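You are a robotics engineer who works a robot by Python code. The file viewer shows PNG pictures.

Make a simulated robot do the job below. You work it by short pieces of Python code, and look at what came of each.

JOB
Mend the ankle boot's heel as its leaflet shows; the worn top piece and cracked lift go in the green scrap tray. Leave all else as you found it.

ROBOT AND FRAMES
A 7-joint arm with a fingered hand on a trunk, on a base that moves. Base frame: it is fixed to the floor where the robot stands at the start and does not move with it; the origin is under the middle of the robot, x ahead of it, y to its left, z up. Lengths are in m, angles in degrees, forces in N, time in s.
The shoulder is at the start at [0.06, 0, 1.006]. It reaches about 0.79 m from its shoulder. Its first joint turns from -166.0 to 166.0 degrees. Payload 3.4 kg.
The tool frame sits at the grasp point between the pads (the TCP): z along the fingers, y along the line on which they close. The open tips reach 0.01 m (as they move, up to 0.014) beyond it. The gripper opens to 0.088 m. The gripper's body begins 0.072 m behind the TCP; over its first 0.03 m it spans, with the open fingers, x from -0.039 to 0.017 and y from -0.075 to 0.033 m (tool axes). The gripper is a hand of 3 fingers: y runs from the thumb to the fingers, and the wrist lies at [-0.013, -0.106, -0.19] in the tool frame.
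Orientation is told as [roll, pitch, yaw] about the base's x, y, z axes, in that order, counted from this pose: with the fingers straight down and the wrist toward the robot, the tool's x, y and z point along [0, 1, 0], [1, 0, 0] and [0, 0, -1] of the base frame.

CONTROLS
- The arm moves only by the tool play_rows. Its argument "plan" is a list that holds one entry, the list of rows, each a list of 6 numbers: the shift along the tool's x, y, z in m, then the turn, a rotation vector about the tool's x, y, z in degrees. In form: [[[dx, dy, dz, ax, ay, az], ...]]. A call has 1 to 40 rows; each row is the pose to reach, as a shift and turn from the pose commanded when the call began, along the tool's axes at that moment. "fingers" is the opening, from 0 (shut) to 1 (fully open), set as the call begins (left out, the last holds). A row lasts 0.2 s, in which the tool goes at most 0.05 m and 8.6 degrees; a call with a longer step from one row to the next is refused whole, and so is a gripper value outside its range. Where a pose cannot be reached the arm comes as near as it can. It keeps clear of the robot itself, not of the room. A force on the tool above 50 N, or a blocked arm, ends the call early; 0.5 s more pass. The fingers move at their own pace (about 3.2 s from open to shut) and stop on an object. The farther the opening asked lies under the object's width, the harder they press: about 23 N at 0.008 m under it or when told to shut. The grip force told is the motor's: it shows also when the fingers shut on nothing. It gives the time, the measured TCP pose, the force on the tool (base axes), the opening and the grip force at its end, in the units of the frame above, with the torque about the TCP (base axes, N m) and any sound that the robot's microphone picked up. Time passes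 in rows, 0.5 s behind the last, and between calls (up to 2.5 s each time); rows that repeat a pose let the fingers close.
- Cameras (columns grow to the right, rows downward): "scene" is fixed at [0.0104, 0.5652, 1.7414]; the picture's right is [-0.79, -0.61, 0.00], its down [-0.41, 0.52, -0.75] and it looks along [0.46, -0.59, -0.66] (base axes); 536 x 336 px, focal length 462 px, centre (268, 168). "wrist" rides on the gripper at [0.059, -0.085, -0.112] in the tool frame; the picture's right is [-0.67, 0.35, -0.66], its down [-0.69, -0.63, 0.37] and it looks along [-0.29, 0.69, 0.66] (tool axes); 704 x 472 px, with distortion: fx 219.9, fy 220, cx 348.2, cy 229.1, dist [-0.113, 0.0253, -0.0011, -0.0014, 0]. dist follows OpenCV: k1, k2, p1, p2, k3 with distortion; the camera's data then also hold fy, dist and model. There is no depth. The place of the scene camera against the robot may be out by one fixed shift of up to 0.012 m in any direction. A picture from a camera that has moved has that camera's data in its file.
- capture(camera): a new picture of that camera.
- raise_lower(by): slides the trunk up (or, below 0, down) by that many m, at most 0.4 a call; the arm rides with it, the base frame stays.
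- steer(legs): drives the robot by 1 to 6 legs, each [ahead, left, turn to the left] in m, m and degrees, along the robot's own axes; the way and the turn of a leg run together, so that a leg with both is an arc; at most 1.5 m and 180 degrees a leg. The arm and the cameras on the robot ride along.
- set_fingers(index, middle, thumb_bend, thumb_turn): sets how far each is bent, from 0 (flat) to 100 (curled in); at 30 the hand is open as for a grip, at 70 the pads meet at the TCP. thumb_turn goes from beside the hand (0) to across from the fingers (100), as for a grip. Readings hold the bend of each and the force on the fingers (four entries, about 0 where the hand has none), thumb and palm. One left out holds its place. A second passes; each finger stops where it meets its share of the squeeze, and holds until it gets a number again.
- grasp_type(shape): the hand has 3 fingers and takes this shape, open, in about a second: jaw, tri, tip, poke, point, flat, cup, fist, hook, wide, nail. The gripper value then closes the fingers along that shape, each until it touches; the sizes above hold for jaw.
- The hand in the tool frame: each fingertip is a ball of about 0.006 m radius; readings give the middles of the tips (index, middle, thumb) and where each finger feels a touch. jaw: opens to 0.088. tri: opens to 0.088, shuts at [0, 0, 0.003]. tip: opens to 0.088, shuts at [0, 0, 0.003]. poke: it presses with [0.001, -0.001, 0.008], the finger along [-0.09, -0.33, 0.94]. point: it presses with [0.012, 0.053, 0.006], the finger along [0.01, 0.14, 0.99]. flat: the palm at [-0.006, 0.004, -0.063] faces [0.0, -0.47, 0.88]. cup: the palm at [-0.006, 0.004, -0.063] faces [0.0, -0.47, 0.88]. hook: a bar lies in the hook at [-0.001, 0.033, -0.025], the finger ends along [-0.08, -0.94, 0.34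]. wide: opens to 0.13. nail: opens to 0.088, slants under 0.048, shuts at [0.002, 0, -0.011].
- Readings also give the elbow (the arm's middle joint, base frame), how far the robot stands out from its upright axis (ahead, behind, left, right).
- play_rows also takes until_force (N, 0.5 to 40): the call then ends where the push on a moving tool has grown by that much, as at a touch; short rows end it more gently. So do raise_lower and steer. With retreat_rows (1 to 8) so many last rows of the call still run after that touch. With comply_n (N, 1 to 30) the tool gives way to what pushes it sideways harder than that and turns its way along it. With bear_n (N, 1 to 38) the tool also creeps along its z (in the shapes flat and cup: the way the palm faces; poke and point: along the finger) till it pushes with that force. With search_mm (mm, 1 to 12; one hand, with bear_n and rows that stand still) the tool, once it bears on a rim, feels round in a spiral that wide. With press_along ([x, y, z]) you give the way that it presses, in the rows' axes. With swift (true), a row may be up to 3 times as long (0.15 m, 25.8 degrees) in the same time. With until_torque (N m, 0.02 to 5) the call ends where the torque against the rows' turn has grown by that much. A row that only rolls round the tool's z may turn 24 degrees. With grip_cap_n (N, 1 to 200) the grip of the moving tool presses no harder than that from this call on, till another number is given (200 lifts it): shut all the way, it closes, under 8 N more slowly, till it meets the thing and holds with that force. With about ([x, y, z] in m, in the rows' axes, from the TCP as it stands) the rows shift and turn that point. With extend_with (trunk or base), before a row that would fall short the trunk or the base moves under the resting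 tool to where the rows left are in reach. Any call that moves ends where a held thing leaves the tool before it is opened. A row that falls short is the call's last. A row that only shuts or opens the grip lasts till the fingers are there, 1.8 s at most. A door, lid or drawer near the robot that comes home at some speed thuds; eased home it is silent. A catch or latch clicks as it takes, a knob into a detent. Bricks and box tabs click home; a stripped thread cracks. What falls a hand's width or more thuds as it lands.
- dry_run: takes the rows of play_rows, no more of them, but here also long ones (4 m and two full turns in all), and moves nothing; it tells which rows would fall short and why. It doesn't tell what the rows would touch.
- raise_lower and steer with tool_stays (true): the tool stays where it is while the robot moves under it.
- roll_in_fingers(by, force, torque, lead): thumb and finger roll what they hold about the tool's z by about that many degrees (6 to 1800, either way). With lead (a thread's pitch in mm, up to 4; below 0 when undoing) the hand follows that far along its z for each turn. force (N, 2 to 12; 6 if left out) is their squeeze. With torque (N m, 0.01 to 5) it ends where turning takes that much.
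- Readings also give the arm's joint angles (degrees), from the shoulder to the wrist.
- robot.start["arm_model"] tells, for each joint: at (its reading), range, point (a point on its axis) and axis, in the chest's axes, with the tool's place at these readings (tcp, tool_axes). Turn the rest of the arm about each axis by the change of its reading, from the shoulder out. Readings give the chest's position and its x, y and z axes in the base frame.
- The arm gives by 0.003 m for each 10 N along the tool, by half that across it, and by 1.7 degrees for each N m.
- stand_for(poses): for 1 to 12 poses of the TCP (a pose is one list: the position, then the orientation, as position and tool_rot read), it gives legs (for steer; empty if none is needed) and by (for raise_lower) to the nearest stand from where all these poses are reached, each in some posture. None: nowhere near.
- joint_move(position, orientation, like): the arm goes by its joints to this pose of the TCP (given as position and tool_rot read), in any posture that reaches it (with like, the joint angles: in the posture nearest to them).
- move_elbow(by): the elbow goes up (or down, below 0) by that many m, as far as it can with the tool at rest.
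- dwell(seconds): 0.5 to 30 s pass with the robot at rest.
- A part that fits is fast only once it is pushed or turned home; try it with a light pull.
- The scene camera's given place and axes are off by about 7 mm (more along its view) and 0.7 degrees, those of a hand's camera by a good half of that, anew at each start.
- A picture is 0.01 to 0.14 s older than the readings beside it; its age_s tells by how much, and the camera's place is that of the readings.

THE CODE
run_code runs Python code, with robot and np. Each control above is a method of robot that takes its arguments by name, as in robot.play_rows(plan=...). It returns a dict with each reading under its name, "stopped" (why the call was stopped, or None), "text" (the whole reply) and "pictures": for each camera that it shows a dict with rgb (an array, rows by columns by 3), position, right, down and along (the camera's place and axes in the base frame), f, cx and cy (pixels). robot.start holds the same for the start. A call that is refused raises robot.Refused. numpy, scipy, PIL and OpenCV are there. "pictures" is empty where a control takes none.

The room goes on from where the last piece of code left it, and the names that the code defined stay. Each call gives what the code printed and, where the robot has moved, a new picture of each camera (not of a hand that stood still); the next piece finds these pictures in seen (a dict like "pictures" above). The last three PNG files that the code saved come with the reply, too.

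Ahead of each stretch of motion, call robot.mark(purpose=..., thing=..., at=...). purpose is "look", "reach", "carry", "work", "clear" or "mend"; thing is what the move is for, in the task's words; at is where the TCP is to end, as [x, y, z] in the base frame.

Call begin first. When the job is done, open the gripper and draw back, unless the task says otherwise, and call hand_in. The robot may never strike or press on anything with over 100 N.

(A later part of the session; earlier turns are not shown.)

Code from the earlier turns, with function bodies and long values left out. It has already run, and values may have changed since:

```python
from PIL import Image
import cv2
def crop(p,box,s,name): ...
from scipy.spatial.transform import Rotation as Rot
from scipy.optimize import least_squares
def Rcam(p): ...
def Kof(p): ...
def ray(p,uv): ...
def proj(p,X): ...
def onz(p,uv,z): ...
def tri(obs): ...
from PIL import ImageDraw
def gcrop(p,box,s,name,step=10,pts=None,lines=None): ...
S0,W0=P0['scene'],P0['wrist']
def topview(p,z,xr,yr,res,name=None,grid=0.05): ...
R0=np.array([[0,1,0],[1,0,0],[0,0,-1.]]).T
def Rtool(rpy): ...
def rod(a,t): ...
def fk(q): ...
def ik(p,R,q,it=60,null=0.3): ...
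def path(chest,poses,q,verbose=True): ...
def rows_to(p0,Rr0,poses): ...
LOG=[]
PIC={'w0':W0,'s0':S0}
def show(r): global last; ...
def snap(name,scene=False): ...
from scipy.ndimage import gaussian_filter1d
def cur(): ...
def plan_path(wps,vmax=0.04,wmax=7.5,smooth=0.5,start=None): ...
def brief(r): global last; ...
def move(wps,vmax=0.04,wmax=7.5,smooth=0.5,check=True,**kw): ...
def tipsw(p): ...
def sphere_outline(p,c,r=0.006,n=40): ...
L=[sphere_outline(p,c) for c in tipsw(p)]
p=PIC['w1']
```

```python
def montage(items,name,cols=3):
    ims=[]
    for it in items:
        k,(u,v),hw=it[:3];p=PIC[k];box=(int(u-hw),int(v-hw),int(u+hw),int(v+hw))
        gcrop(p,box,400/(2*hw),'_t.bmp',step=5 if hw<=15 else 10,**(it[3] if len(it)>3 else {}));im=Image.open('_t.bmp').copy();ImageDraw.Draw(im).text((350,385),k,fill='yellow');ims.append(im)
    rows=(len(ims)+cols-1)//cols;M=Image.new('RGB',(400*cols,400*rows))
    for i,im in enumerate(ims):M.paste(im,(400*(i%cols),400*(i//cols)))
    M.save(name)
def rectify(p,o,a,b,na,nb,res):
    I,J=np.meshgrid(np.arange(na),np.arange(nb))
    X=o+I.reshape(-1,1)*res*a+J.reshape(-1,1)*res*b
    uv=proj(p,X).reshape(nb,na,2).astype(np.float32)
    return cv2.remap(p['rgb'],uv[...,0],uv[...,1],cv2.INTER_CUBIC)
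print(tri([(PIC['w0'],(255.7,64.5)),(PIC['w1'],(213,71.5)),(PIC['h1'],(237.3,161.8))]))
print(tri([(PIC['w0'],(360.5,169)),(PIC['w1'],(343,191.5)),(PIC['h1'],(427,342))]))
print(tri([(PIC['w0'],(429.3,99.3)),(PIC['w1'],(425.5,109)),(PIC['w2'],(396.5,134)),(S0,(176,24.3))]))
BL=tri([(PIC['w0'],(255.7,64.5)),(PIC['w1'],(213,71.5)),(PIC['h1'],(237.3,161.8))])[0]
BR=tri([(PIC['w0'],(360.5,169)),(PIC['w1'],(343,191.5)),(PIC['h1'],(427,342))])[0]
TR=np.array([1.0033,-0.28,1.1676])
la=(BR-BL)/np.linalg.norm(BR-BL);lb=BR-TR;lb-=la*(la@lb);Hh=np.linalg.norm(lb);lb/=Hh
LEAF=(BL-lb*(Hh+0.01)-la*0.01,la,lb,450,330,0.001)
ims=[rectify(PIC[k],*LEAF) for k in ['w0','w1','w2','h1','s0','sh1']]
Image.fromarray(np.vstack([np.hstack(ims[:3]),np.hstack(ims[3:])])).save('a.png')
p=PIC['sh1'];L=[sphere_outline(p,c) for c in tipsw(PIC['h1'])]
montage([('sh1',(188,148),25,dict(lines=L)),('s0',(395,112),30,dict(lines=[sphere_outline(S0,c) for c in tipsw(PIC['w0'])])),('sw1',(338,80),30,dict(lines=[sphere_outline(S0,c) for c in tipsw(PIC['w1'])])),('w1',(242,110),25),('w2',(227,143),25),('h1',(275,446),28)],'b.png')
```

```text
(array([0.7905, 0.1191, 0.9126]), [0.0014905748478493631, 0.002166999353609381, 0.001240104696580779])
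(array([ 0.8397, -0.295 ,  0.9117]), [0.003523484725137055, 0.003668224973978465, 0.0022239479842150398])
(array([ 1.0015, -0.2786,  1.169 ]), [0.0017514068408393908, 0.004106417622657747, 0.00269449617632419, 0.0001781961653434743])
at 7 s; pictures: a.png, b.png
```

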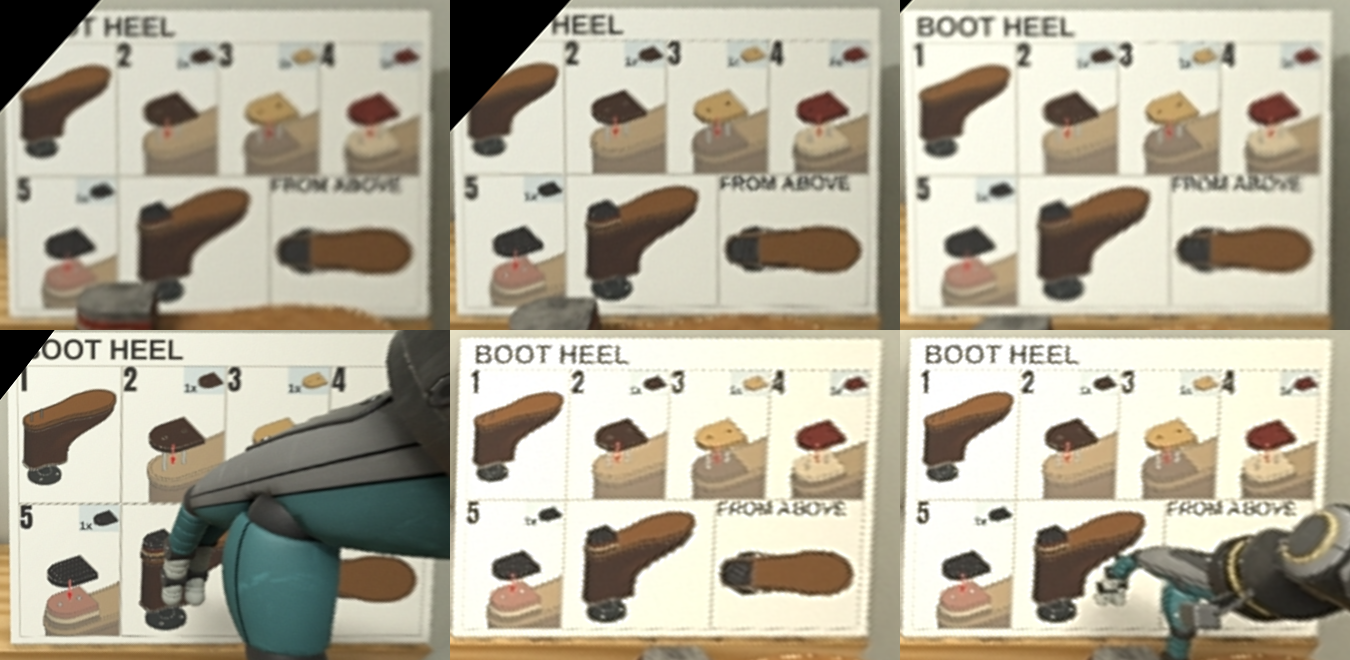

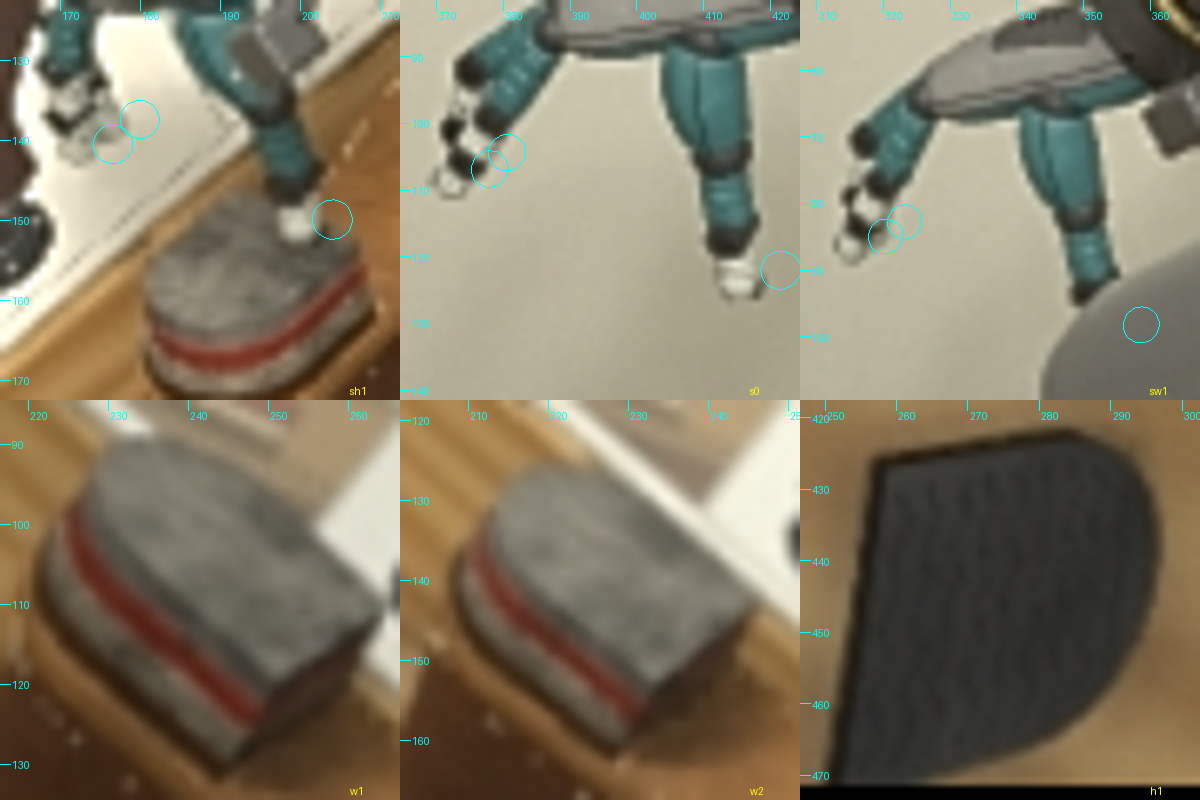

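```python
from scipy.sparse import lil_matrix
CT0=np.array([0.0587,-0.0853,-0.1123]);CR0=Rot.from_rotvec([-41.63,46.84,130.76],degrees=True).as_matrix()
def prior_pose(p):
    R1=Rtool(p['r']['tool_rot']);R2=Rcam(p)@CR0.T
    R=Rot.from_matrix([R1,R2]).mean().as_matrix()
    return (np.array(p['r']['position'])+p['position']-R@CT0)/2,R
def mkcam(p,t,R):
    q=dict(p);q['position']=t;q['right'],q['down'],q['along']=R.T;return q
def gray(im,s=1.0):
    g=cv2.cvtColor(im,cv2.COLOR_RGB2GRAY).astype(np.float32);return cv2.GaussianBlur(g,(0,0),s)
def match(ref,img,x,y,hw=14,sr=14):
    if min(x,y)-hw<0 or x+hw>=ref.shape[1] or y+hw>=ref.shape[0]:return None
    T=ref[y-hw:y+hw+1,x-hw:x+hw+1];x0=max(0,x-hw-sr);y0=max(0,y-hw-sr)
    Wn=img[y0:y+hw+sr+1,x0:x+hw+sr+1];C=cv2.matchTemplate(Wn,T,cv2.TM_CCOEFF_NORMED)
    j,i=np.unravel_index(C.argmax(),C.shape)
    if not(0<j<C.shape[0]-1 and 0<i<C.shape[1]-1):return None
    c=C[j-1:j+2,i-1:i+2].astype(float);g=np.array([c[1,2]-c[1,0],c[2,1]-c[0,1]])/2
    H=np.array([[c[1,2]+c[1,0]-2*c[1,1],(c[2,2]+c[0,0]-c[0,2]-c[2,0])/4],[0,c[2,1]+c[0,1]-2*c[1,1]]]);H[1,0]=H[0,1]
    try:d=-np.linalg.solve(H,g)
    except: return None
    if np.abs(d).max()>1:return None
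    return x0+i+hw+d[0],y0+j+hw+d[1],C[j,i]
OBS={}
refL=gray(rectify(PIC['w2'],*LEAF),1.0)
LP=[(int(x),int(y)) for x,y in cv2.goodFeaturesToTrack(refL,70,0.03,22,blockSize=11).reshape(-1,2) if 18<x<415 and 18<y<292]
def obs_leaf(k,cam=None,s=1.0,thr=0.93):
    cam=cam or PIC[k];g=gray(rectify(cam,*LEAF),s);n=0
    for i,(x,y) in enumerate(LP):
        m=match(refL,g,x,y)
        if m and m[2]>thr:
            uv=proj(cam,LEAF[0]+m[0]*LEAF[5]*LEAF[1]+m[1]*LEAF[5]*LEAF[2])
            if 8<uv[0]<695 and 8<uv[1]<463: OBS[(k,'L%d'%i)]=uv;n+=1
    return n
for k,s in [('w0',.8),('w1',1.2),('w2',1),('h1',2),('s0',1.5)]:print(k,obs_leaf(k,s=s))
def blob(p,uv,r=3,dark=True):
    g=gray(p['rgb'],0.5);u,v=uv
    for it in range(6):
        iu,iv=int(round(u)),int(round(v));R_=int(np.ceil(r))+1;Wn=g[iv-R_:iv+R_+1,iu-R_:iu+R_+1];J,I=np.mgrid[iv-R_:iv+R_+1,iu-R_:iu+R_+1]
        d=np.hypot(I-u,J-v);bg=np.median(Wn[(d>r-.7)&(d<r+.7)]);w=np.clip((bg-Wn) if dark else (Wn-bg),0,None)*(d<r);w=np.clip(w-0.25*w.max(),0,None)
        u,v=(w*I).sum()/w.sum(),(w*J).sum()/w.sum()
    return np.array([u,v])
cand={'tf':[0.533,-0.235,0.768],'tb':[0.515,-0.21,0.768],'wheel':[0.735,0.176,0.775],'blk1':[0.621,-0.158,0.768],'scr':[0.686,-0.04,0.772]}
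for n in ['wheel','scr','blk1']:
    montage([(k,proj(PIC[k],cand[n]),15 if n!='blk1' else 25) for k in ['w0','w1','w2','h1','s0']],{'wheel':'a.png','scr':'b.png','blk1':'c.png'}[n])
for k in ['w0','w1','w2','s0']:
    for n in ['tf','tb']:
        g={'s0':{'tf':(292.6,198.9),'tb':(293,206.1)}[n]}.get(k,proj(PIC[k],cand[n]));OBS[(k,n)]=blob(PIC[k],g,2.5);print(k,n,g,OBS[(k,n)])
```

```text
w0 51
w1 51
w2 57
h1 28
s0 53
w0 tf [272.1351 230.8267] [271.8603 230.6291]
w0 tb [260.8336 228.6048] [260.5887 228.3565]
w1 tf [234.3112 274.8189] [232.3079 275.5868]
w1 tb [219.6096 273.662 ] [217.3495 274.7456]
w2 tf [222.7304 283.1197] [221.0631 284.3868]
w2 tb [209.6321 282.3409] [207.5601 283.9287]
s0 tf (292.6, 198.9) [292.7074 199.    ]
s0 tb (293, 206.1) [293.1968 206.2596]
at 7 s; pictures: a.png, b.png, c.png
```

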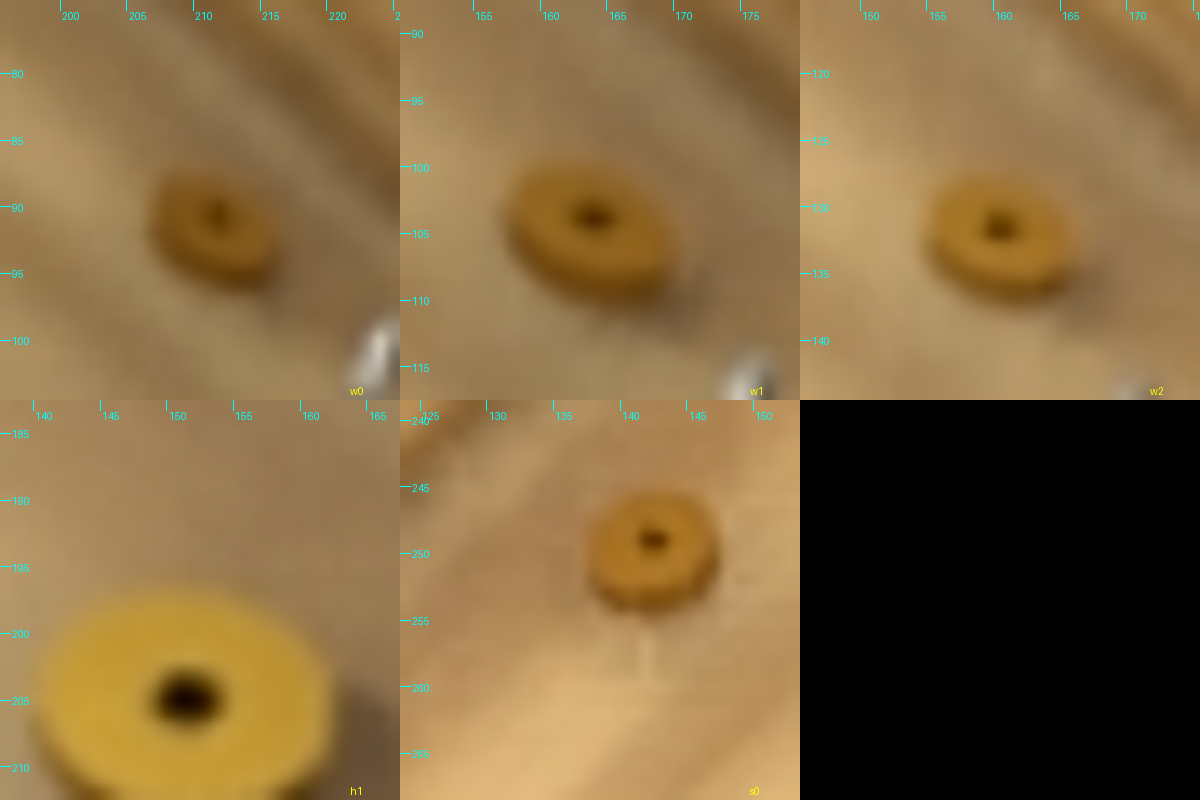

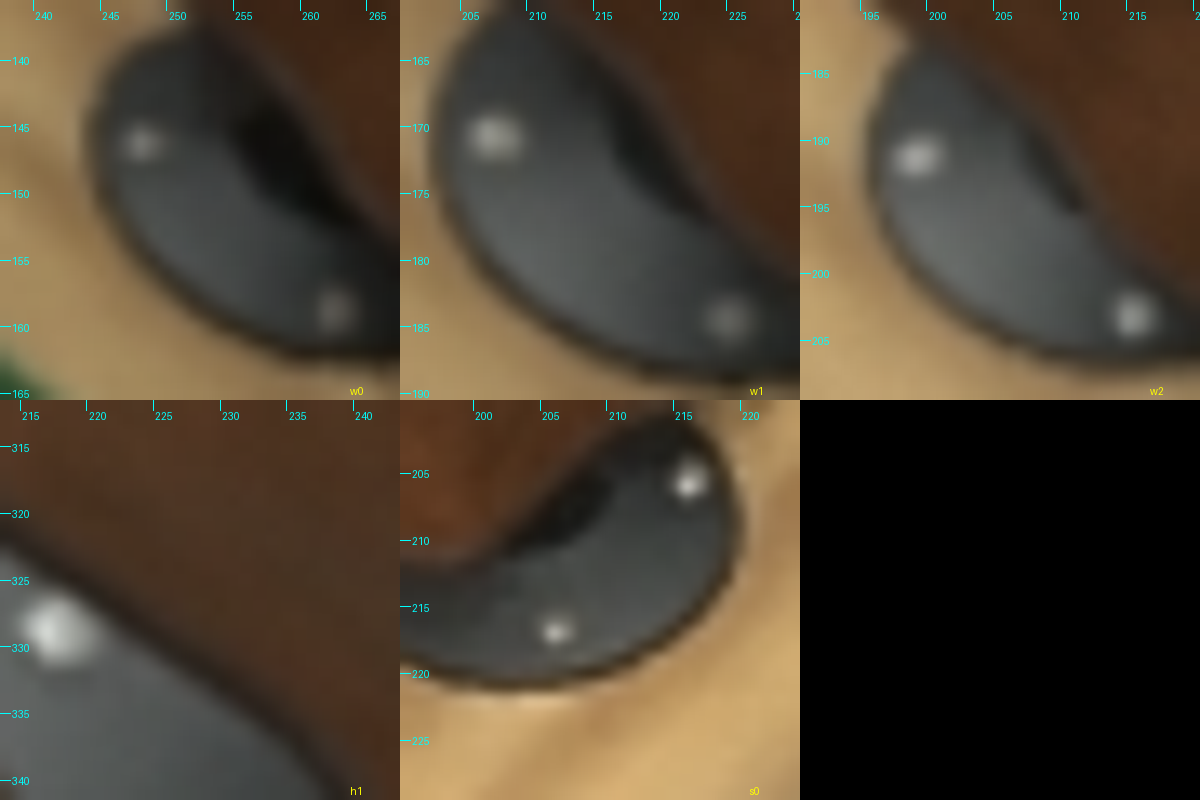

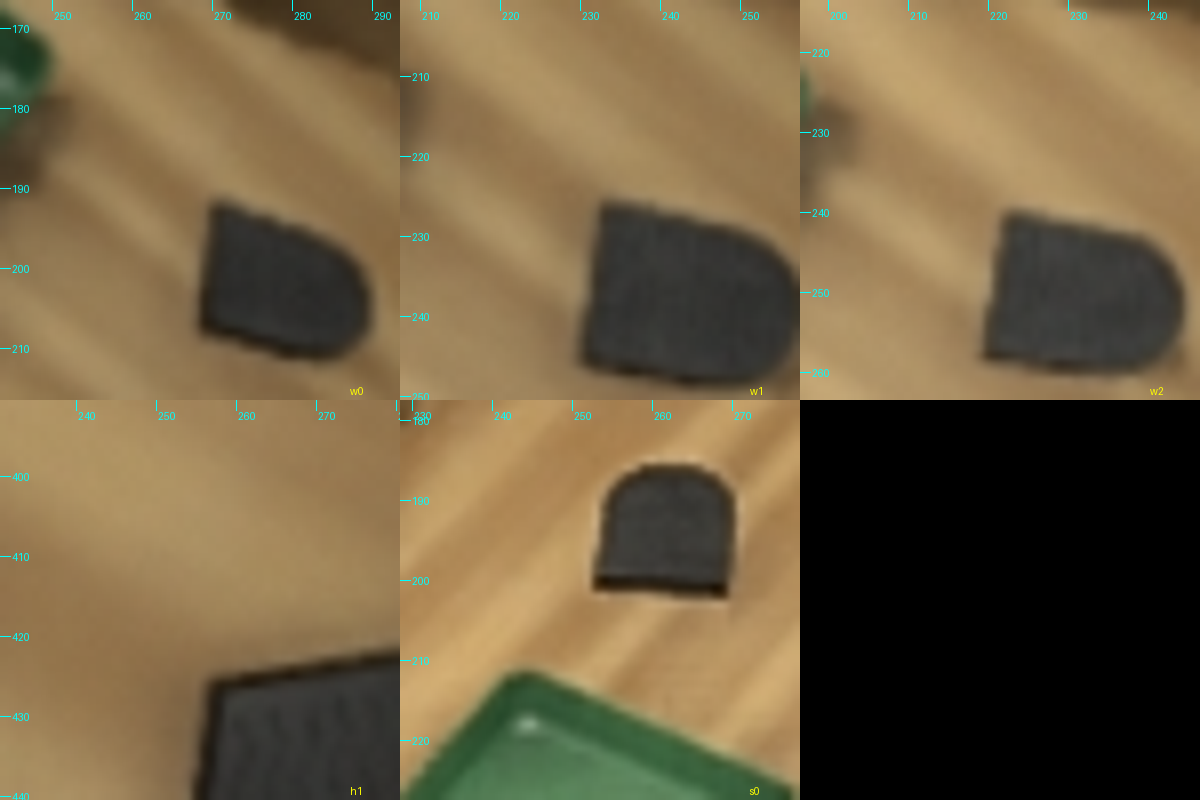

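```python
for k,g in {'w0':(211.8,90.7),'w1':(164,103.8),'w2':(160.5,131.6),'h1':(151.5,205),'s0':(142.5,249)}.items(): OBS[(k,'wheel')]=blob(PIC[k],g,4.5 if k=='h1' else 2.5)
for k,g in {'w0':(248.2,146.2),'w1':(207.5,170.7),'w2':(199.2,191.2),'h1':(217.8,328.7),'s0':(206.2,216.8)}.items(): OBS[(k,'scr2')]=np.array(g)
for k,g in {'w0':(262.6,158.8),'w1':(225.2,184.4),'w2':(215.5,203.3),'s0':(216.2,205.6)}.items(): OBS[(k,'scr1')]=np.array(g)
for k,g in {'w0':(269.9,191.1),'w1':(232.6,225.3),'w2':(222,239.6),'h1':(258.2,427),'s0':(252.7,199.1)}.items(): OBS[(k,'blk1')]=np.array(g)
for k,g in {'w0':(294.8,101),'w1':(251.7,120.2),'w2':(233.5,153.8),'s0':(207.3,152.6)}.items(): OBS[(k,'hn')]=np.array(g)
for k,g in {'w1':(265,110.3),'w2':(246.2,143),'s0':(192.3,145.5)}.items(): OBS[(k,'hf')]=np.array(g)
TIPW=[('h1',0,(352.8,227.0)),('h1',1,(364.3,238.4)),('h1',2,(311.5,321.7))]
TIPS=[('h1',2,(199.5,150.2)),('h1',0,(172.2,140.8)),('w0',2,(415.3,123.6)),('w0',0,(372.2,108.4)),('w1',0,(315,86.2))]
def fproj(c,K,d):
    x=c[:,0]/c[:,2];y=c[:,1]/c[:,2];r2=x*x+y*y;k=1+d[0]*r2+d[1]*r2*r2
    return np.c_[K[0]*(x*k+2*d[2]*x*y+d[3]*(r2+2*x*x))+K[2],K[1]*(y*k+d[2]*(r2+2*y*y)+2*d[3]*x*y)+K[3]]
def rv(v): return cv2.Rodrigues(np.radians(np.array(v,float)))[0]
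CAL={};TOOL={};PTS={}
def run_ba(verbose=True):
    global CT,CR,KW,SC
    views=sorted({k for k,n in OBS if k!='s0'});names=sorted({n for k,n in OBS if sum(1 for kk,nn in OBS if nn==n)>=2})
    ni={n:i for i,n in enumerate(names)}
    X0=np.array([PTS[n] if n in PTS else tri([(PIC[k],uv) for (k,nn),uv in OBS.items() if nn==n])[0] for n in names])
    pri={k:prior_pose(PIC[k]) for k in views}
    by={k:(np.array([ni[n] for (kk,n) in OBS if kk==k and n in ni]),np.array([uv for (kk,n),uv in OBS.items() if kk==k and n in ni])) for k in views+['s0']}
    nv=len(views);sig=np.r_[[3]*3,[.3]*3,[10]*3,[.6]*3,.3,.5,.5,np.tile([.65]*3+[.07]*3,nv)];n0=len(sig)
    def unpack(x):
        ct=CT0+x[:3]/1e3;cr=rv(x[3:6])@CR0;st=S0['position']+x[6:9]/1e3;sr=rv(x[9:12])@Rcam(S0)
        kw=np.array([219.9+x[12],220+x[12],348.2+x[13],229.1+x[14]])
        T={k:(pri[k][0]+x[15+6*i:18+6*i]/1e3,rv(x[18+6*i:21+6*i])@pri[k][1]) for i,k in enumerate(views)}
        return ct,cr,st,sr,kw,T,X0+x[n0:].reshape(-1,3)/1e3
    KS=[461.6,461.6,267.5,167.5];D=W0['dist']
    def res(x,parts=False):
        ct,cr,st,sr,kw,T,X=unpack(x);out={}
        for k in views:
            t,R=T[k];i,uv=by[k];out[k]=(fproj(((X[i]-t)@R-ct)@cr,kw,D)-uv)/0.25
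        i,uv=by['s0'];out['s0']=(fproj((X[i]-st)@sr,KS,np.zeros(4))-uv)/0.25
        out['tipw']=np.array([fproj((np.array([PIC[k]['r']['fingertips'][j]])-ct)@cr,kw,D)[0]-uv for k,j,uv in TIPW])/0.5
        out['tips']=np.array([fproj((np.array([PIC[k]['r']['fingertips'][j]])@T[k][1].T+T[k][0]-st)@sr,KS,np.zeros(4))[0]-uv for k,j,uv in TIPS])/0.4
        if parts:return out
        r=np.concatenate([v.ravel() for v in out.values()]);r=np.sign(r)*np.sqrt(4*np.log1p(r*r/4))
        return np.r_[r,x[:n0]/sig]
    s=least_squares(res,np.zeros(n0+3*len(names)),method='lm',max_nfev=30*(n0+3*len(names)))
    CT,CR,st,sr,KW,T,X=unpack(s.x);sd=np.sqrt(np.diag(np.linalg.pinv(s.jac.T@s.jac)))
    for n,i in ni.items():PTS[n]=X[i]
    for k in views:
        TOOL[k]=T[k];CAL[k]=calcam(PIC[k],*T[k])
    SC=(st,sr);CAL['s0']=scam(S0)
    if verbose:
        print('cam',s.x[:6],'sd',sd[:6]);print('scene',s.x[6:12],'K',s.x[12:15])
        print({k:round(float(np.sqrt((v**2).mean())),2) for k,v in res(s.x,True).items()})
        for i,k in enumerate(views):print(k,np.round(s.x[15+6*i:21+6*i],2),T[k][0])
        for n in names:
            if n[0] not in 'LS':print(n,PTS[n],np.round(sd[n0+3*ni[n]:n0+3*ni[n]+3],1))
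def calcam(p,t=None,R=None):
    if t is None:t,R=prior_pose(p)
    q=mkcam(p,t+R@CT,R@CR);q['f'],q['fy'],q['cx'],q['cy']=KW;return q
def scam(p):
    q=mkcam(p,*SC);q['cx'],q['cy']=267.5,167.5;return q
run_ba()
```

```text
cam [-0.7565 -1.3019  0.0405 -0.1957 -0.0056  0.1892] sd [0.4928 0.5581 0.8301 0.1462 0.1668 0.131 ]
scene [-6.0984 -1.889   4.9925 -0.227   0.2484 -0.0341] K [-0.1773 -0.2409 -0.4584]
{'h1': 0.27, 'w0': 0.3, 'w1': 0.28, 'w2': 0.29, 's0': 0.49, 'tipw': 0.45, 'tips': 0.47}
h1 [-0.12  0.03 -0.03 -0.03  0.01 -0.  ] [ 0.7086 -0.0233  1.0313]
w0 [ 0.15  0.06  0.21  0.03 -0.07  0.01] [ 0.2915 -0.26    1.1708]
w1 [-0.21 -0.06  0.13 -0.01 -0.02 -0.02] [ 0.4417 -0.2594  1.1709]
w2 [ 0.2  -0.03 -0.32  0.01  0.05  0.  ] [ 0.443  -0.2597  1.2696]
blk1 [ 0.612  -0.1596  0.7878] [1.2 1.2 1.3]
hf [ 0.7231 -0.0555  0.9978] [1.2 0.8 1.2]
hn [ 0.677  -0.0619  0.9962] [1.1 0.8 1.1]
scr1 [ 0.6786 -0.0764  0.788 ] [1.4 1.2 1.6]
scr2 [ 0.6709 -0.0268  0.79  ] [1.2 1.1 1.4]
tb [ 0.5042 -0.2109  0.7878] [1.3 1.3 1.6]
tf [ 0.5228 -0.2351  0.7859] [1.3 1.3 1.7]
wheel [0.7211 0.1599 0.793 ] [1.2 1.2 1.6]
at 7 s; pictures: none, as the robot has not moved
```

```python
ims=[np.array(topview(CAL[k],0.997,(0.65,0.75),(-0.08,0.02),0.0002,grid=0.01)) for k in ['h1','w1','w2','s0']]
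Image.fromarray(np.vstack([np.hstack(ims[:2]),np.hstack(ims[2:])])).save('a.png')
ims=[np.array(topview(CAL[k],0.787,(0.46,0.66),(-0.28,-0.12),0.0004,grid=0.02)) for k in ['h1','w1','w2','s0']]
Image.fromarray(np.vstack([np.hstack(ims[:2]),np.hstack(ims[2:])])).save('b.png')
gcrop(PIC['h1'],(238,245,358,360),9,'c.png')
```

```text
at 7 s; pictures: a.png, b.png, c.png
```

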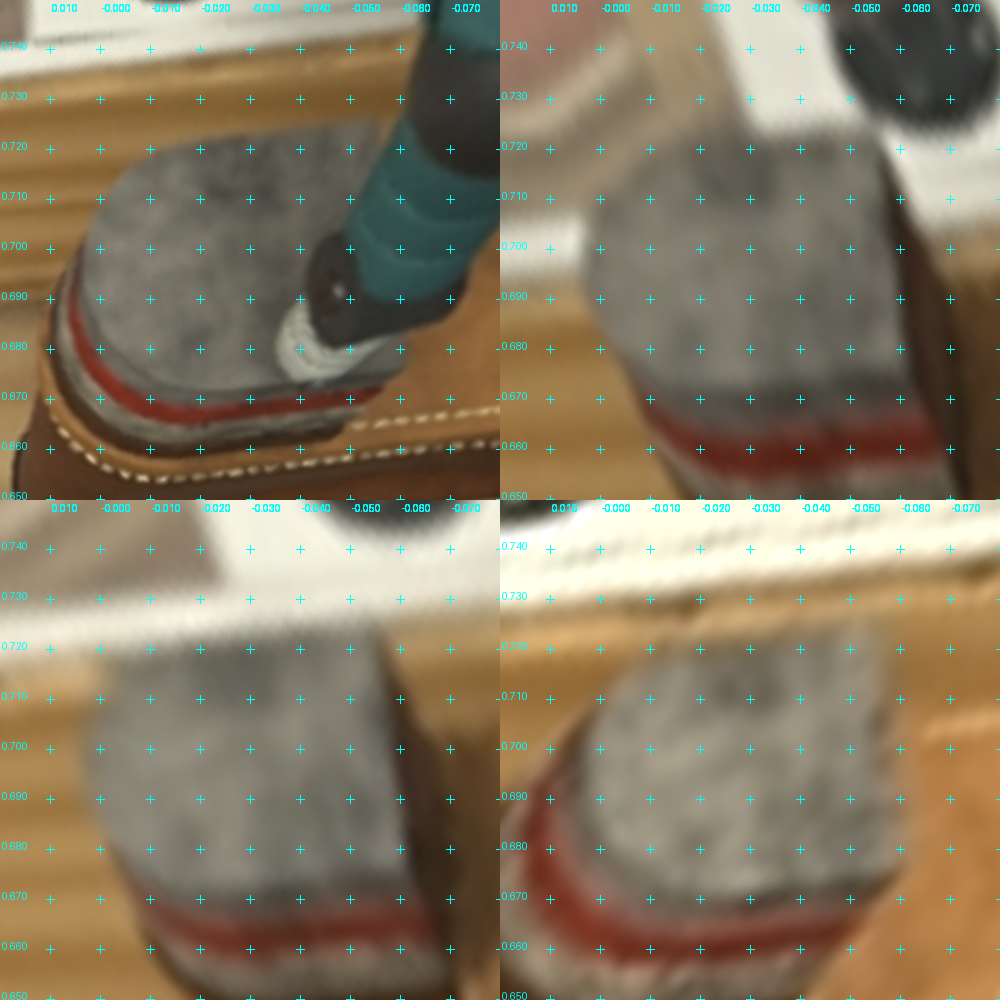

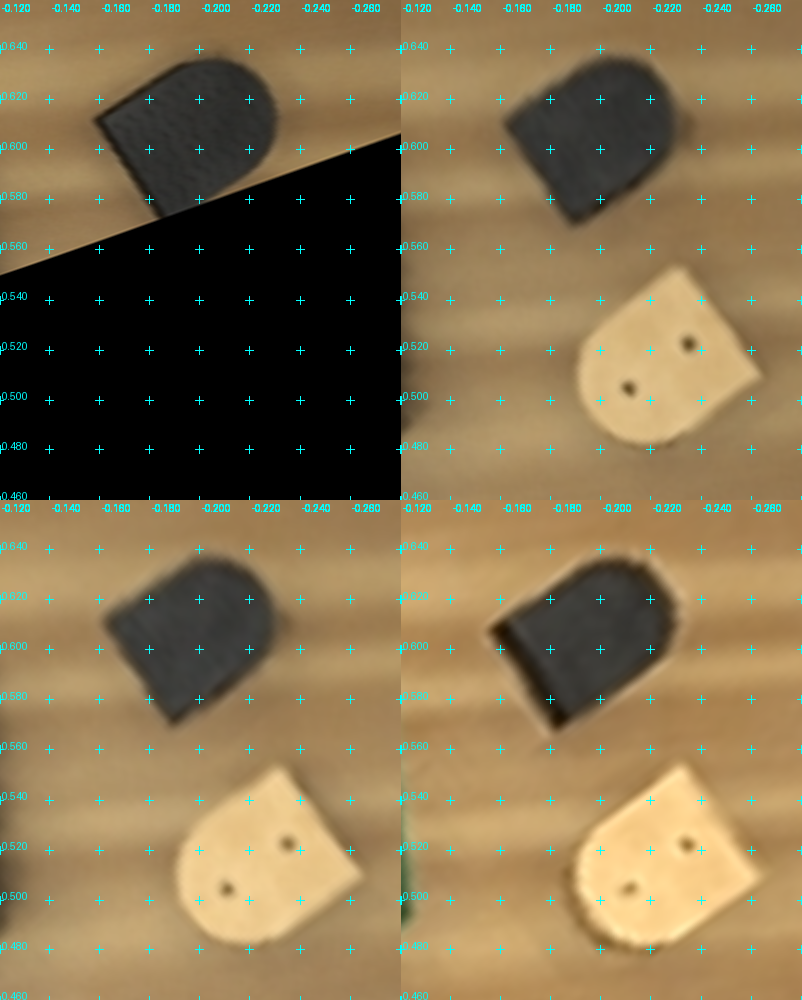

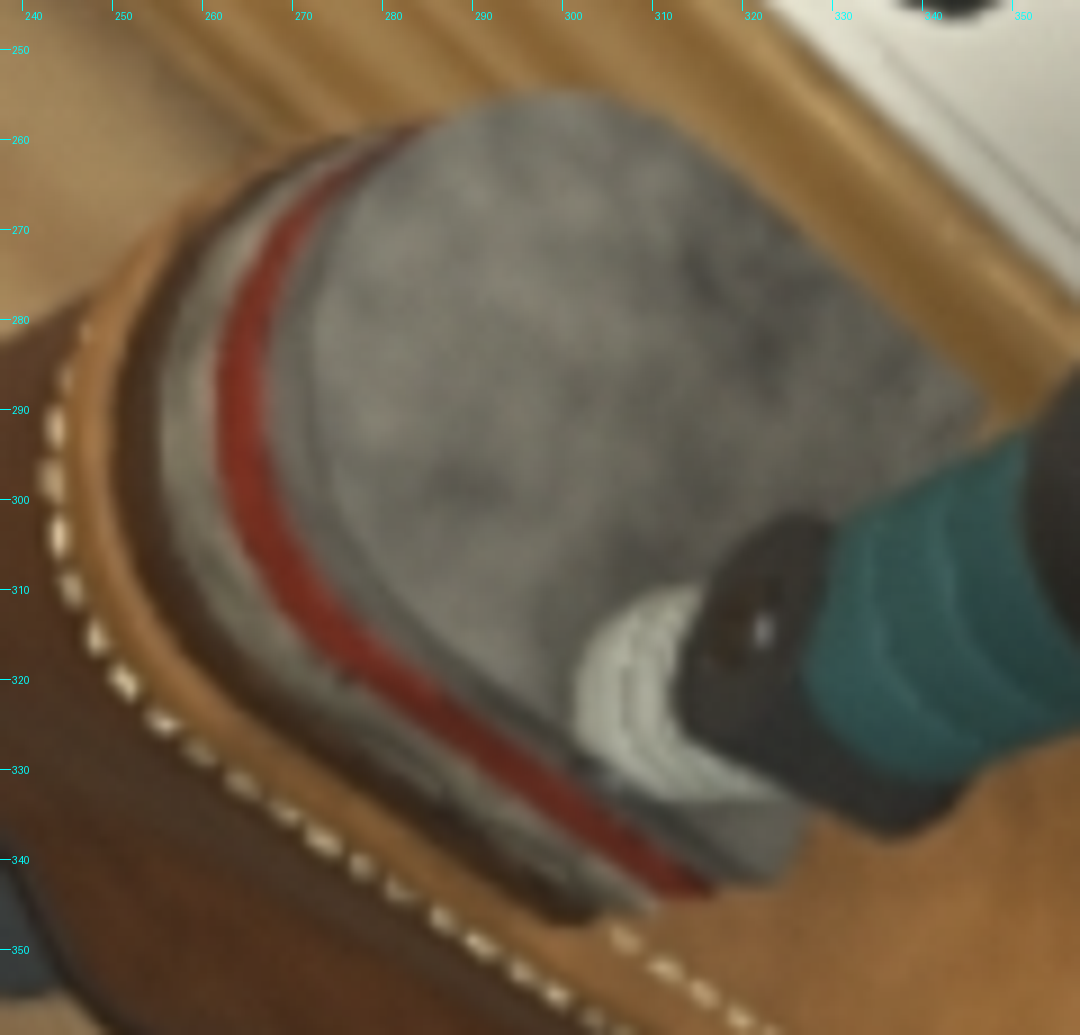

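```python
def Dshape(W,L,n=24,step=0.003):
    r=W/2;c=L-r;a=np.linspace(-np.pi/2,np.pi/2,n)
    s=np.linspace(0,c,int(c/step));b=np.linspace(r,-r,int(W/step))
    return np.r_[np.c_[s,-r+0*s],np.c_[c+r*np.cos(a),r*np.sin(a)],np.c_[s[::-1],r+0*s],np.c_[0*b,b]]
# part frame: origin = middle of the flat front, u = toward the round end (= tool x at the same yaw), v = tool y
def place(D,o,yaw,z):
    R=Rtool([0,0,yaw]);return np.array([o[0],o[1],z])+np.c_[D,np.zeros(len(D))]@R.T
HO=np.array([0.7005,-0.059]);HY=7.0;ZT=0.997
def stack_lines(cam,lay):
    L=[]
    for W,Ln,z1,z0 in lay:
        D=Dshape(W,Ln);L+= [proj(cam,place(D,HO,HY,z1))]
    L+=[proj(cam,place(D,HO,HY,z0))]
    return L
lay=[(0.050,0.063,ZT,ZT-.008),(0.052,0.0645,ZT-.008,ZT-.016),(0.054,0.066,ZT-.016,ZT-.024),(0.056,0.0675,ZT-.024,ZT-.032)]
gcrop(CAL['h1'],(238,245,358,360),9,'a.png',lines=stack_lines(CAL['h1'],lay))
gcrop(CAL['w1'],(215,83,270,140),16,'b.png',lines=stack_lines(CAL['w1'],lay))
gcrop(CAL['s0'],(172,138,218,182),20,'c.png',lines=stack_lines(CAL['s0'],lay))
```

```text
at 7 s; pictures: a.png, b.png, c.png
```

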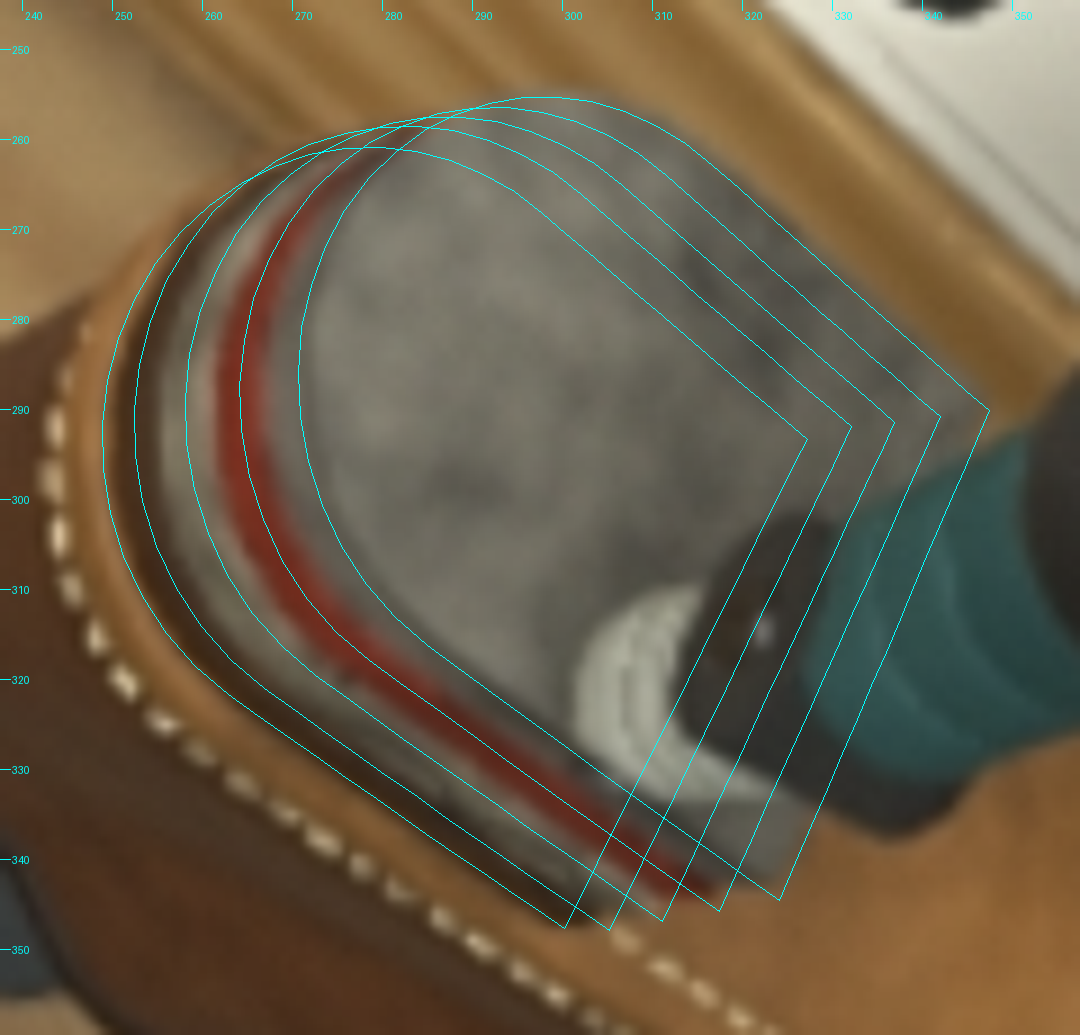

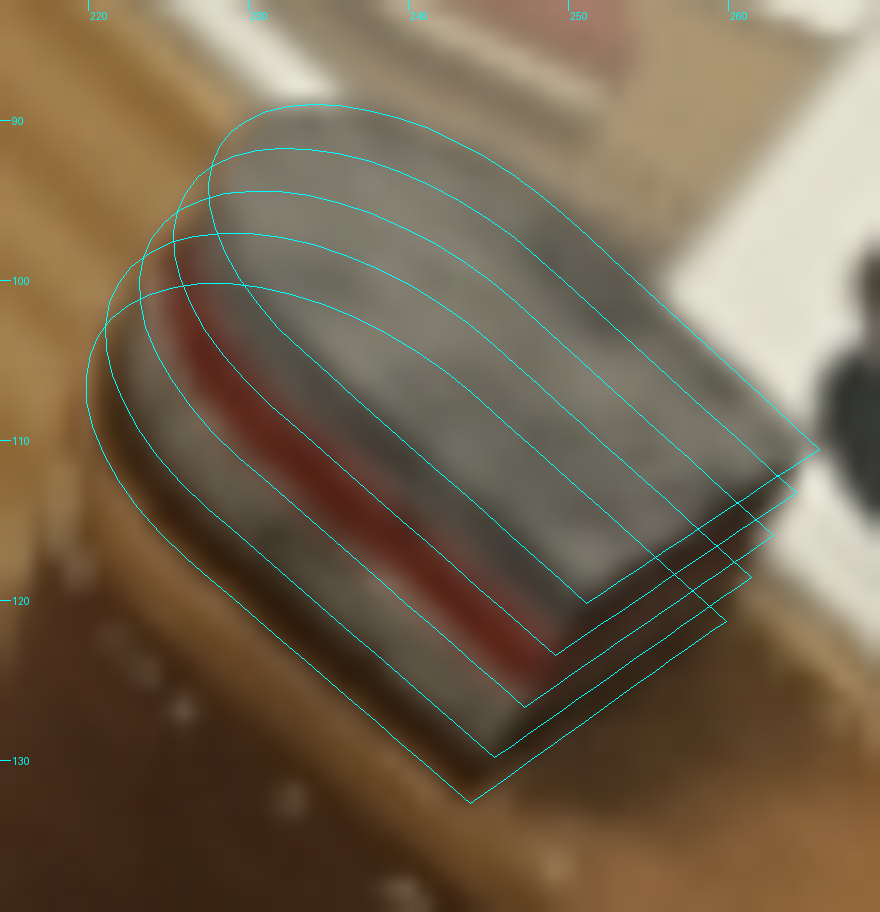

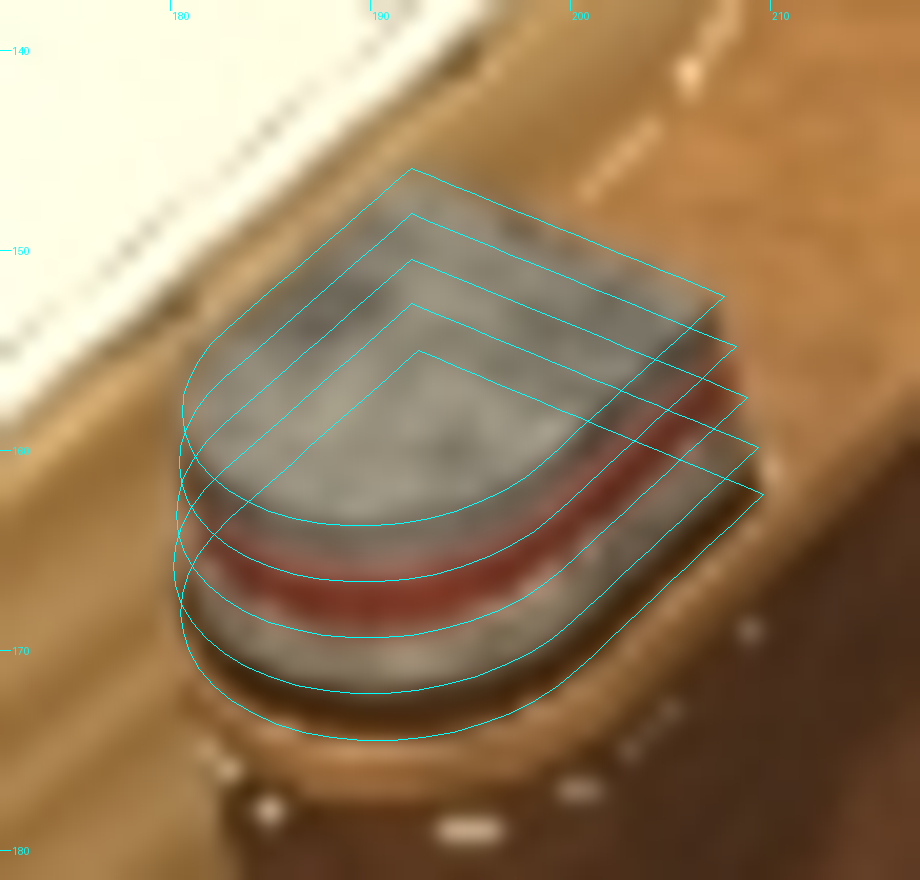

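```python
HO=np.array([0.701,-0.0585]);ZT=0.9975
EST=None
def cur():
    if EST is not None and EST[0]==last['t']: return EST[1].copy(),EST[2].copy()
    return np.array(last['position']),np.array(last['tool_rot'],float)
def rpy(R): return Rot.from_matrix(R@R0.T).as_euler('xyz',degrees=True)
def setest(k):
    global EST
    EST=(last['t'],TOOL[k][0],rpy(TOOL[k][1]))
def loc(k,leaf=True,verbose=True):
    p=PIC[k];t0,Rr=prior_pose(p);c=calcam(p)
    if leaf: obs_leaf(k,cam=mkcam(p,p['position'],Rcam(p)),s=2)
    uv=proj(c,PTS['wheel'])
    if 12<uv[0]<690 and 12<uv[1]<458:
        try:
            b=blob(p,uv,4.5)
            if np.linalg.norm(b-uv)<2:OBS[(k,'wheel')]=b
        except Exception: pass
    for kk,n in list(OBS):
        if kk==k and n in PTS and np.linalg.norm(proj(c,PTS[n])-OBS[(kk,n)])>4: del OBS[(kk,n)]
    ns=[n for kk,n in OBS if kk==k and n in PTS]
    x=np.zeros(6);rms=0
    if ns:
        X=np.array([PTS[n] for n in ns]);U=np.array([OBS[(k,n)] for n in ns])
        def res(x):
            r=((fproj(((X-t0-x[:3]/1e3)@(rv(x[3:])@Rr)-CT)@CR,KW,W0['dist'])-U)/0.2).ravel()
            return np.r_[np.sign(r)*np.sqrt(4*np.log1p(r*r/4)),x/np.r_[[.65]*3,[.07]*3]]
        s=least_squares(res,x);x=s.x;rms=np.sqrt((s.fun[:-6]**2).mean())
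    TOOL[k]=(t0+x[:3]/1e3,rv(x[3:])@Rr);CAL[k]=calcam(p,*TOOL[k]);setest(k)
    if verbose:print(k,'n',len(ns),'rms %.2f'%rms,'corr',np.round(x,2),'pose',EST[1],np.round(EST[2],2))
    return CAL[k]
def look(k,**kw):
    snap(k,True);CAL['s'+k]=scam(PIC['s'+k]);return loc(k,**kw)
def hp(u,v,z): return place(np.array([[u,v]]),HO,HY,z)[0]
setest('h1')
G=hp(0.031,0.0004,0.9978)
robot.mark(purpose='reach',thing='worn top piece',at=list(G))
move([[G[0],G[1],1.014,7],[*G,7]],vmax=0.012,until_force=6)
c=look('h2')
lay=[(0.050,0.063,ZT,ZT-.008)]
gcrop(c,(270,200,400,345),7.5,'a.png',lines=stack_lines(c,lay))
```

```text
t: 9.3 | position: [0.6968, -0.0309, 0.9959] | tool_rot: [0.4, -0.1, 6.9] | force: [-0.1, 0.4, -0.2] | ft_torque: [0.0, 0.01, 0.03] | grip_width: 0.0698 | grip_force: 0.0 | bend: [38.0, 38.0, 38.0, 98.0] | finger forces: [0.0, 0.0, 0.0, 0.0, 0.0, 0.0] | fingertips: [[0.0045, 0.0403, 0.0028], [-0.0094, 0.0408, 0.0025], [-0.0002, -0.0415, 0.0023]] | joint angles: [7.2, 18.9, -1.6, 107.1, 29.9, 20.5, -40.2] | joints allow a turn about the tool's z of: [140.0, -110.0]
h2 n 32 rms 0.52 corr [-0.54  0.63  0.52 -0.02 -0.01 -0.02] pose [ 0.6969 -0.0298  0.9967] [ 0.42 -0.15  6.89]
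at 9 s; pictures: scene, wrist, a.png
```

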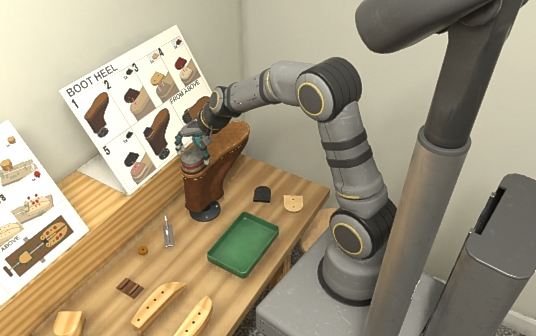

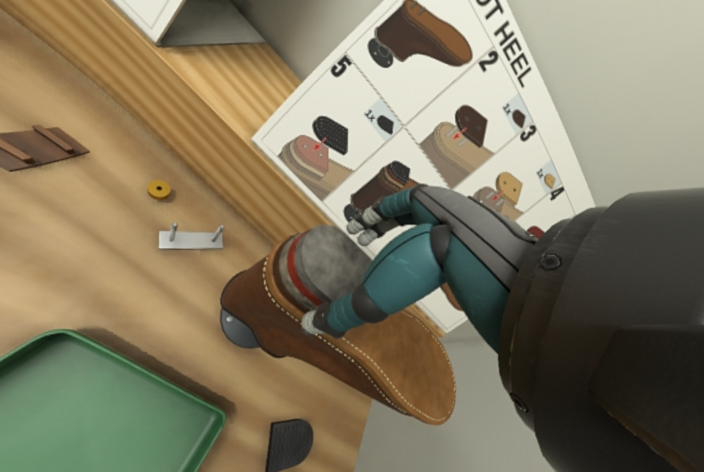

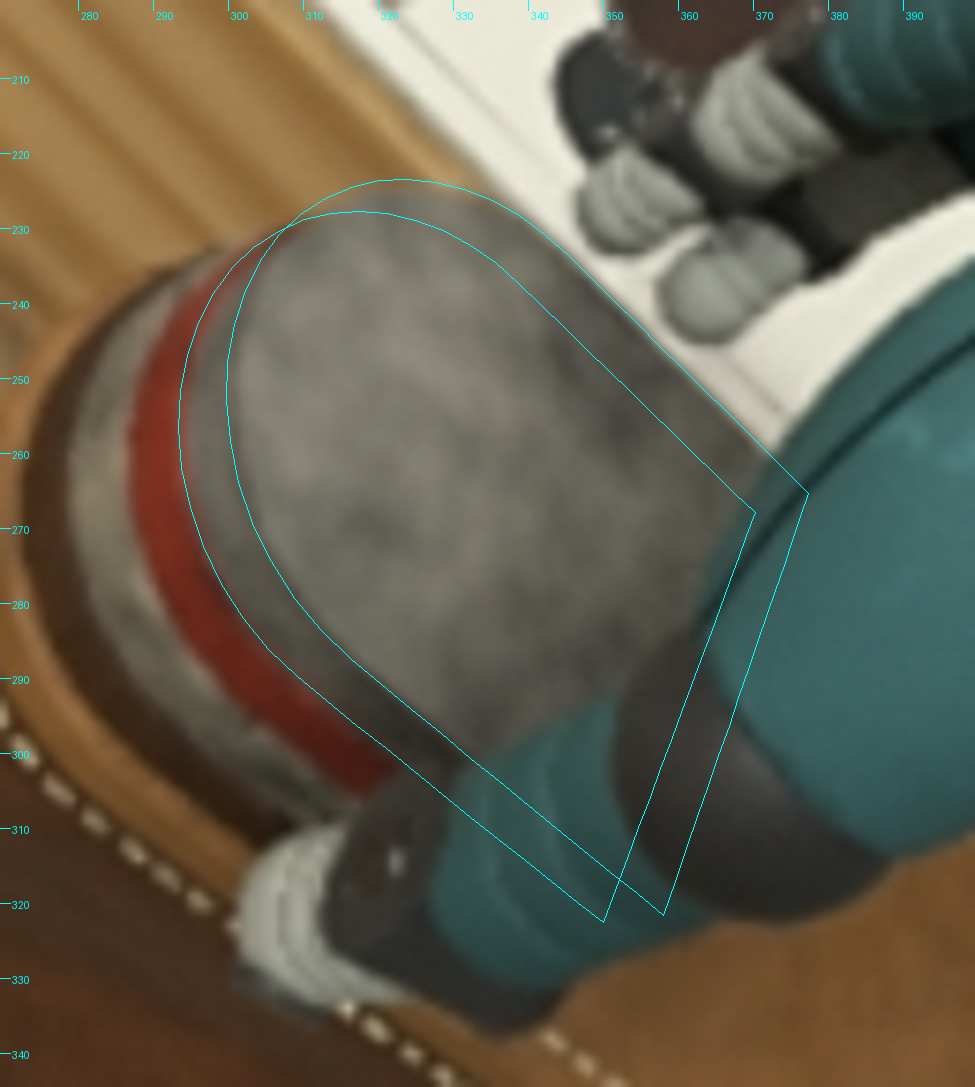

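```python
def plane_pts(tag,k0,k1s,z,xr,yr,res=0.0004,maskf=None,n=30,hw=14,thr=0.85,mind=14,q=0.02):
    PL=(np.array([xr[0],yr[0],z]),np.array([1.,0,0]),np.array([0,1.,0]),int((xr[1]-xr[0])/res),int((yr[1]-yr[0])/res),res)
    ref=gray(rectify(CAL[k0],*PL),1.5)
    I,J=np.meshgrid(np.arange(PL[3]),np.arange(PL[4]));m=maskf(xr[0]+I*res,yr[0]+J*res).astype(np.uint8)
    P=[(int(x),int(y)) for x,y in cv2.goodFeaturesToTrack(ref,n,q,mind,mask=m,blockSize=15).reshape(-1,2)]
    SETS[tag]=(PL,ref,P,hw)
    for k in [k0]+k1s: print(k,obs_set(tag,k,CAL[k],thr))
SETS={}
def obs_set(tag,k,cam,thr=0.85,sr=7):
    PL,ref,P,hw=SETS[tag];g=gray(rectify(cam,*PL),1.5);n=0
    for i,(x,y) in enumerate(P):
        m=match(ref,g,x,y,hw,sr)
        if m and m[2]>thr: OBS[(k,'%s%d'%(tag,i))]=proj(cam,PL[0]+m[0]*PL[5]*PL[1]+m[1]*PL[5]*PL[2]);n+=1
    return n
def uvof(x,y):
    R=Rtool([0,0,HY]);dx=x-HO[0];dy=y-HO[1];return dx*R[0,0]+dy*R[1,0],dx*R[0,1]+dy*R[1,1]
def mtop(x,y):
    u,v=uvof(x,y);return (u>0.008)&(np.hypot(np.clip(u-0.038,0,None),v)<0.017)
plane_pts('St','h1',['h2'],0.997,(0.66,0.74),(-0.07,0.015),maskf=mtop,thr=0.9)
run_ba()
print(np.array([PTS[n] for n in PTS if n.startswith('St')]))
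ims=[np.array(topview(CAL[k],z,(0.64,0.76),(-0.14,0.025),0.00025,grid=0.01)) for k,z in [('h1',0.997),('h2',0.997),('h1',0.965),('h2',0.965)]]
Image.fromarray(np.vstack([np.hstack(ims[:2]),np.hstack(ims[2:])])).save('a.png')
```

```text
h1 18
h2 11
cam [-0.6078 -1.2958  0.1274 -0.2118 -0.0621  0.2136] sd [0.4724 0.5505 0.8176 0.1387 0.158  0.1283]
scene [-6.3356 -1.484   4.2511 -0.2697  0.2266 -0.0342] K [-0.1584 -0.2394 -0.473 ]
{'h1': 0.27, 'h2': 0.25, 'w0': 0.3, 'w1': 0.3, 'w2': 0.3, 's0': 0.52, 'tipw': 0.46, 'tips': 0.46}
h1 [ 0.13 -0.32 -0.27 -0.02  0.02  0.02] [ 0.7089 -0.0237  1.031 ]
h2 [-0.28  0.41  0.24 -0.01 -0.01 -0.03] [ 0.6972 -0.03    0.9964]
w0 [ 0.15  0.05  0.19  0.03 -0.06  0.01] [ 0.2915 -0.26    1.1708]
w1 [-0.17 -0.12  0.13 -0.01 -0.02 -0.02] [ 0.4418 -0.2595  1.1709]
w2 [ 0.21 -0.02 -0.3   0.01  0.05  0.  ] [ 0.443  -0.2597  1.2696]
blk1 [ 0.6123 -0.1602  0.7876] [1.1 1.1 1.2]
hf [ 0.7234 -0.0558  0.9976] [1.1 0.7 1.1]
hn [ 0.6773 -0.0622  0.996 ] [1.  0.7 1. ]
scr1 [ 0.6789 -0.077   0.7876] [1.3 1.  1.5]
scr2 [ 0.6713 -0.0274  0.7897] [1.  1.  1.3]
tb [ 0.5045 -0.2114  0.7875] [1.2 1.2 1.6]
tf [ 0.5231 -0.2357  0.7857] [1.2 1.2 1.6]
wheel [0.7215 0.1594 0.7925] [1.  1.  1.4]
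[[ 0.6943 -0.0206  0.9974]
 [ 0.6856 -0.0238  0.9973]
 [ 0.7045 -0.0085  0.997 ]
 [ 0.6989 -0.0325  0.9977]
 [ 0.6943 -0.0292  0.9967]
 [ 0.7115 -0.0226  0.998 ]
 [ 0.7075 -0.0332  0.9998]
 [ 0.7041 -0.0232  0.9956]
 [ 0.7082 -0.0132  0.9969]
 [ 0.7111 -0.0284  0.9985]
 [ 0.6827 -0.0185  0.9966]]
at 9 s; pictures: a.png
```

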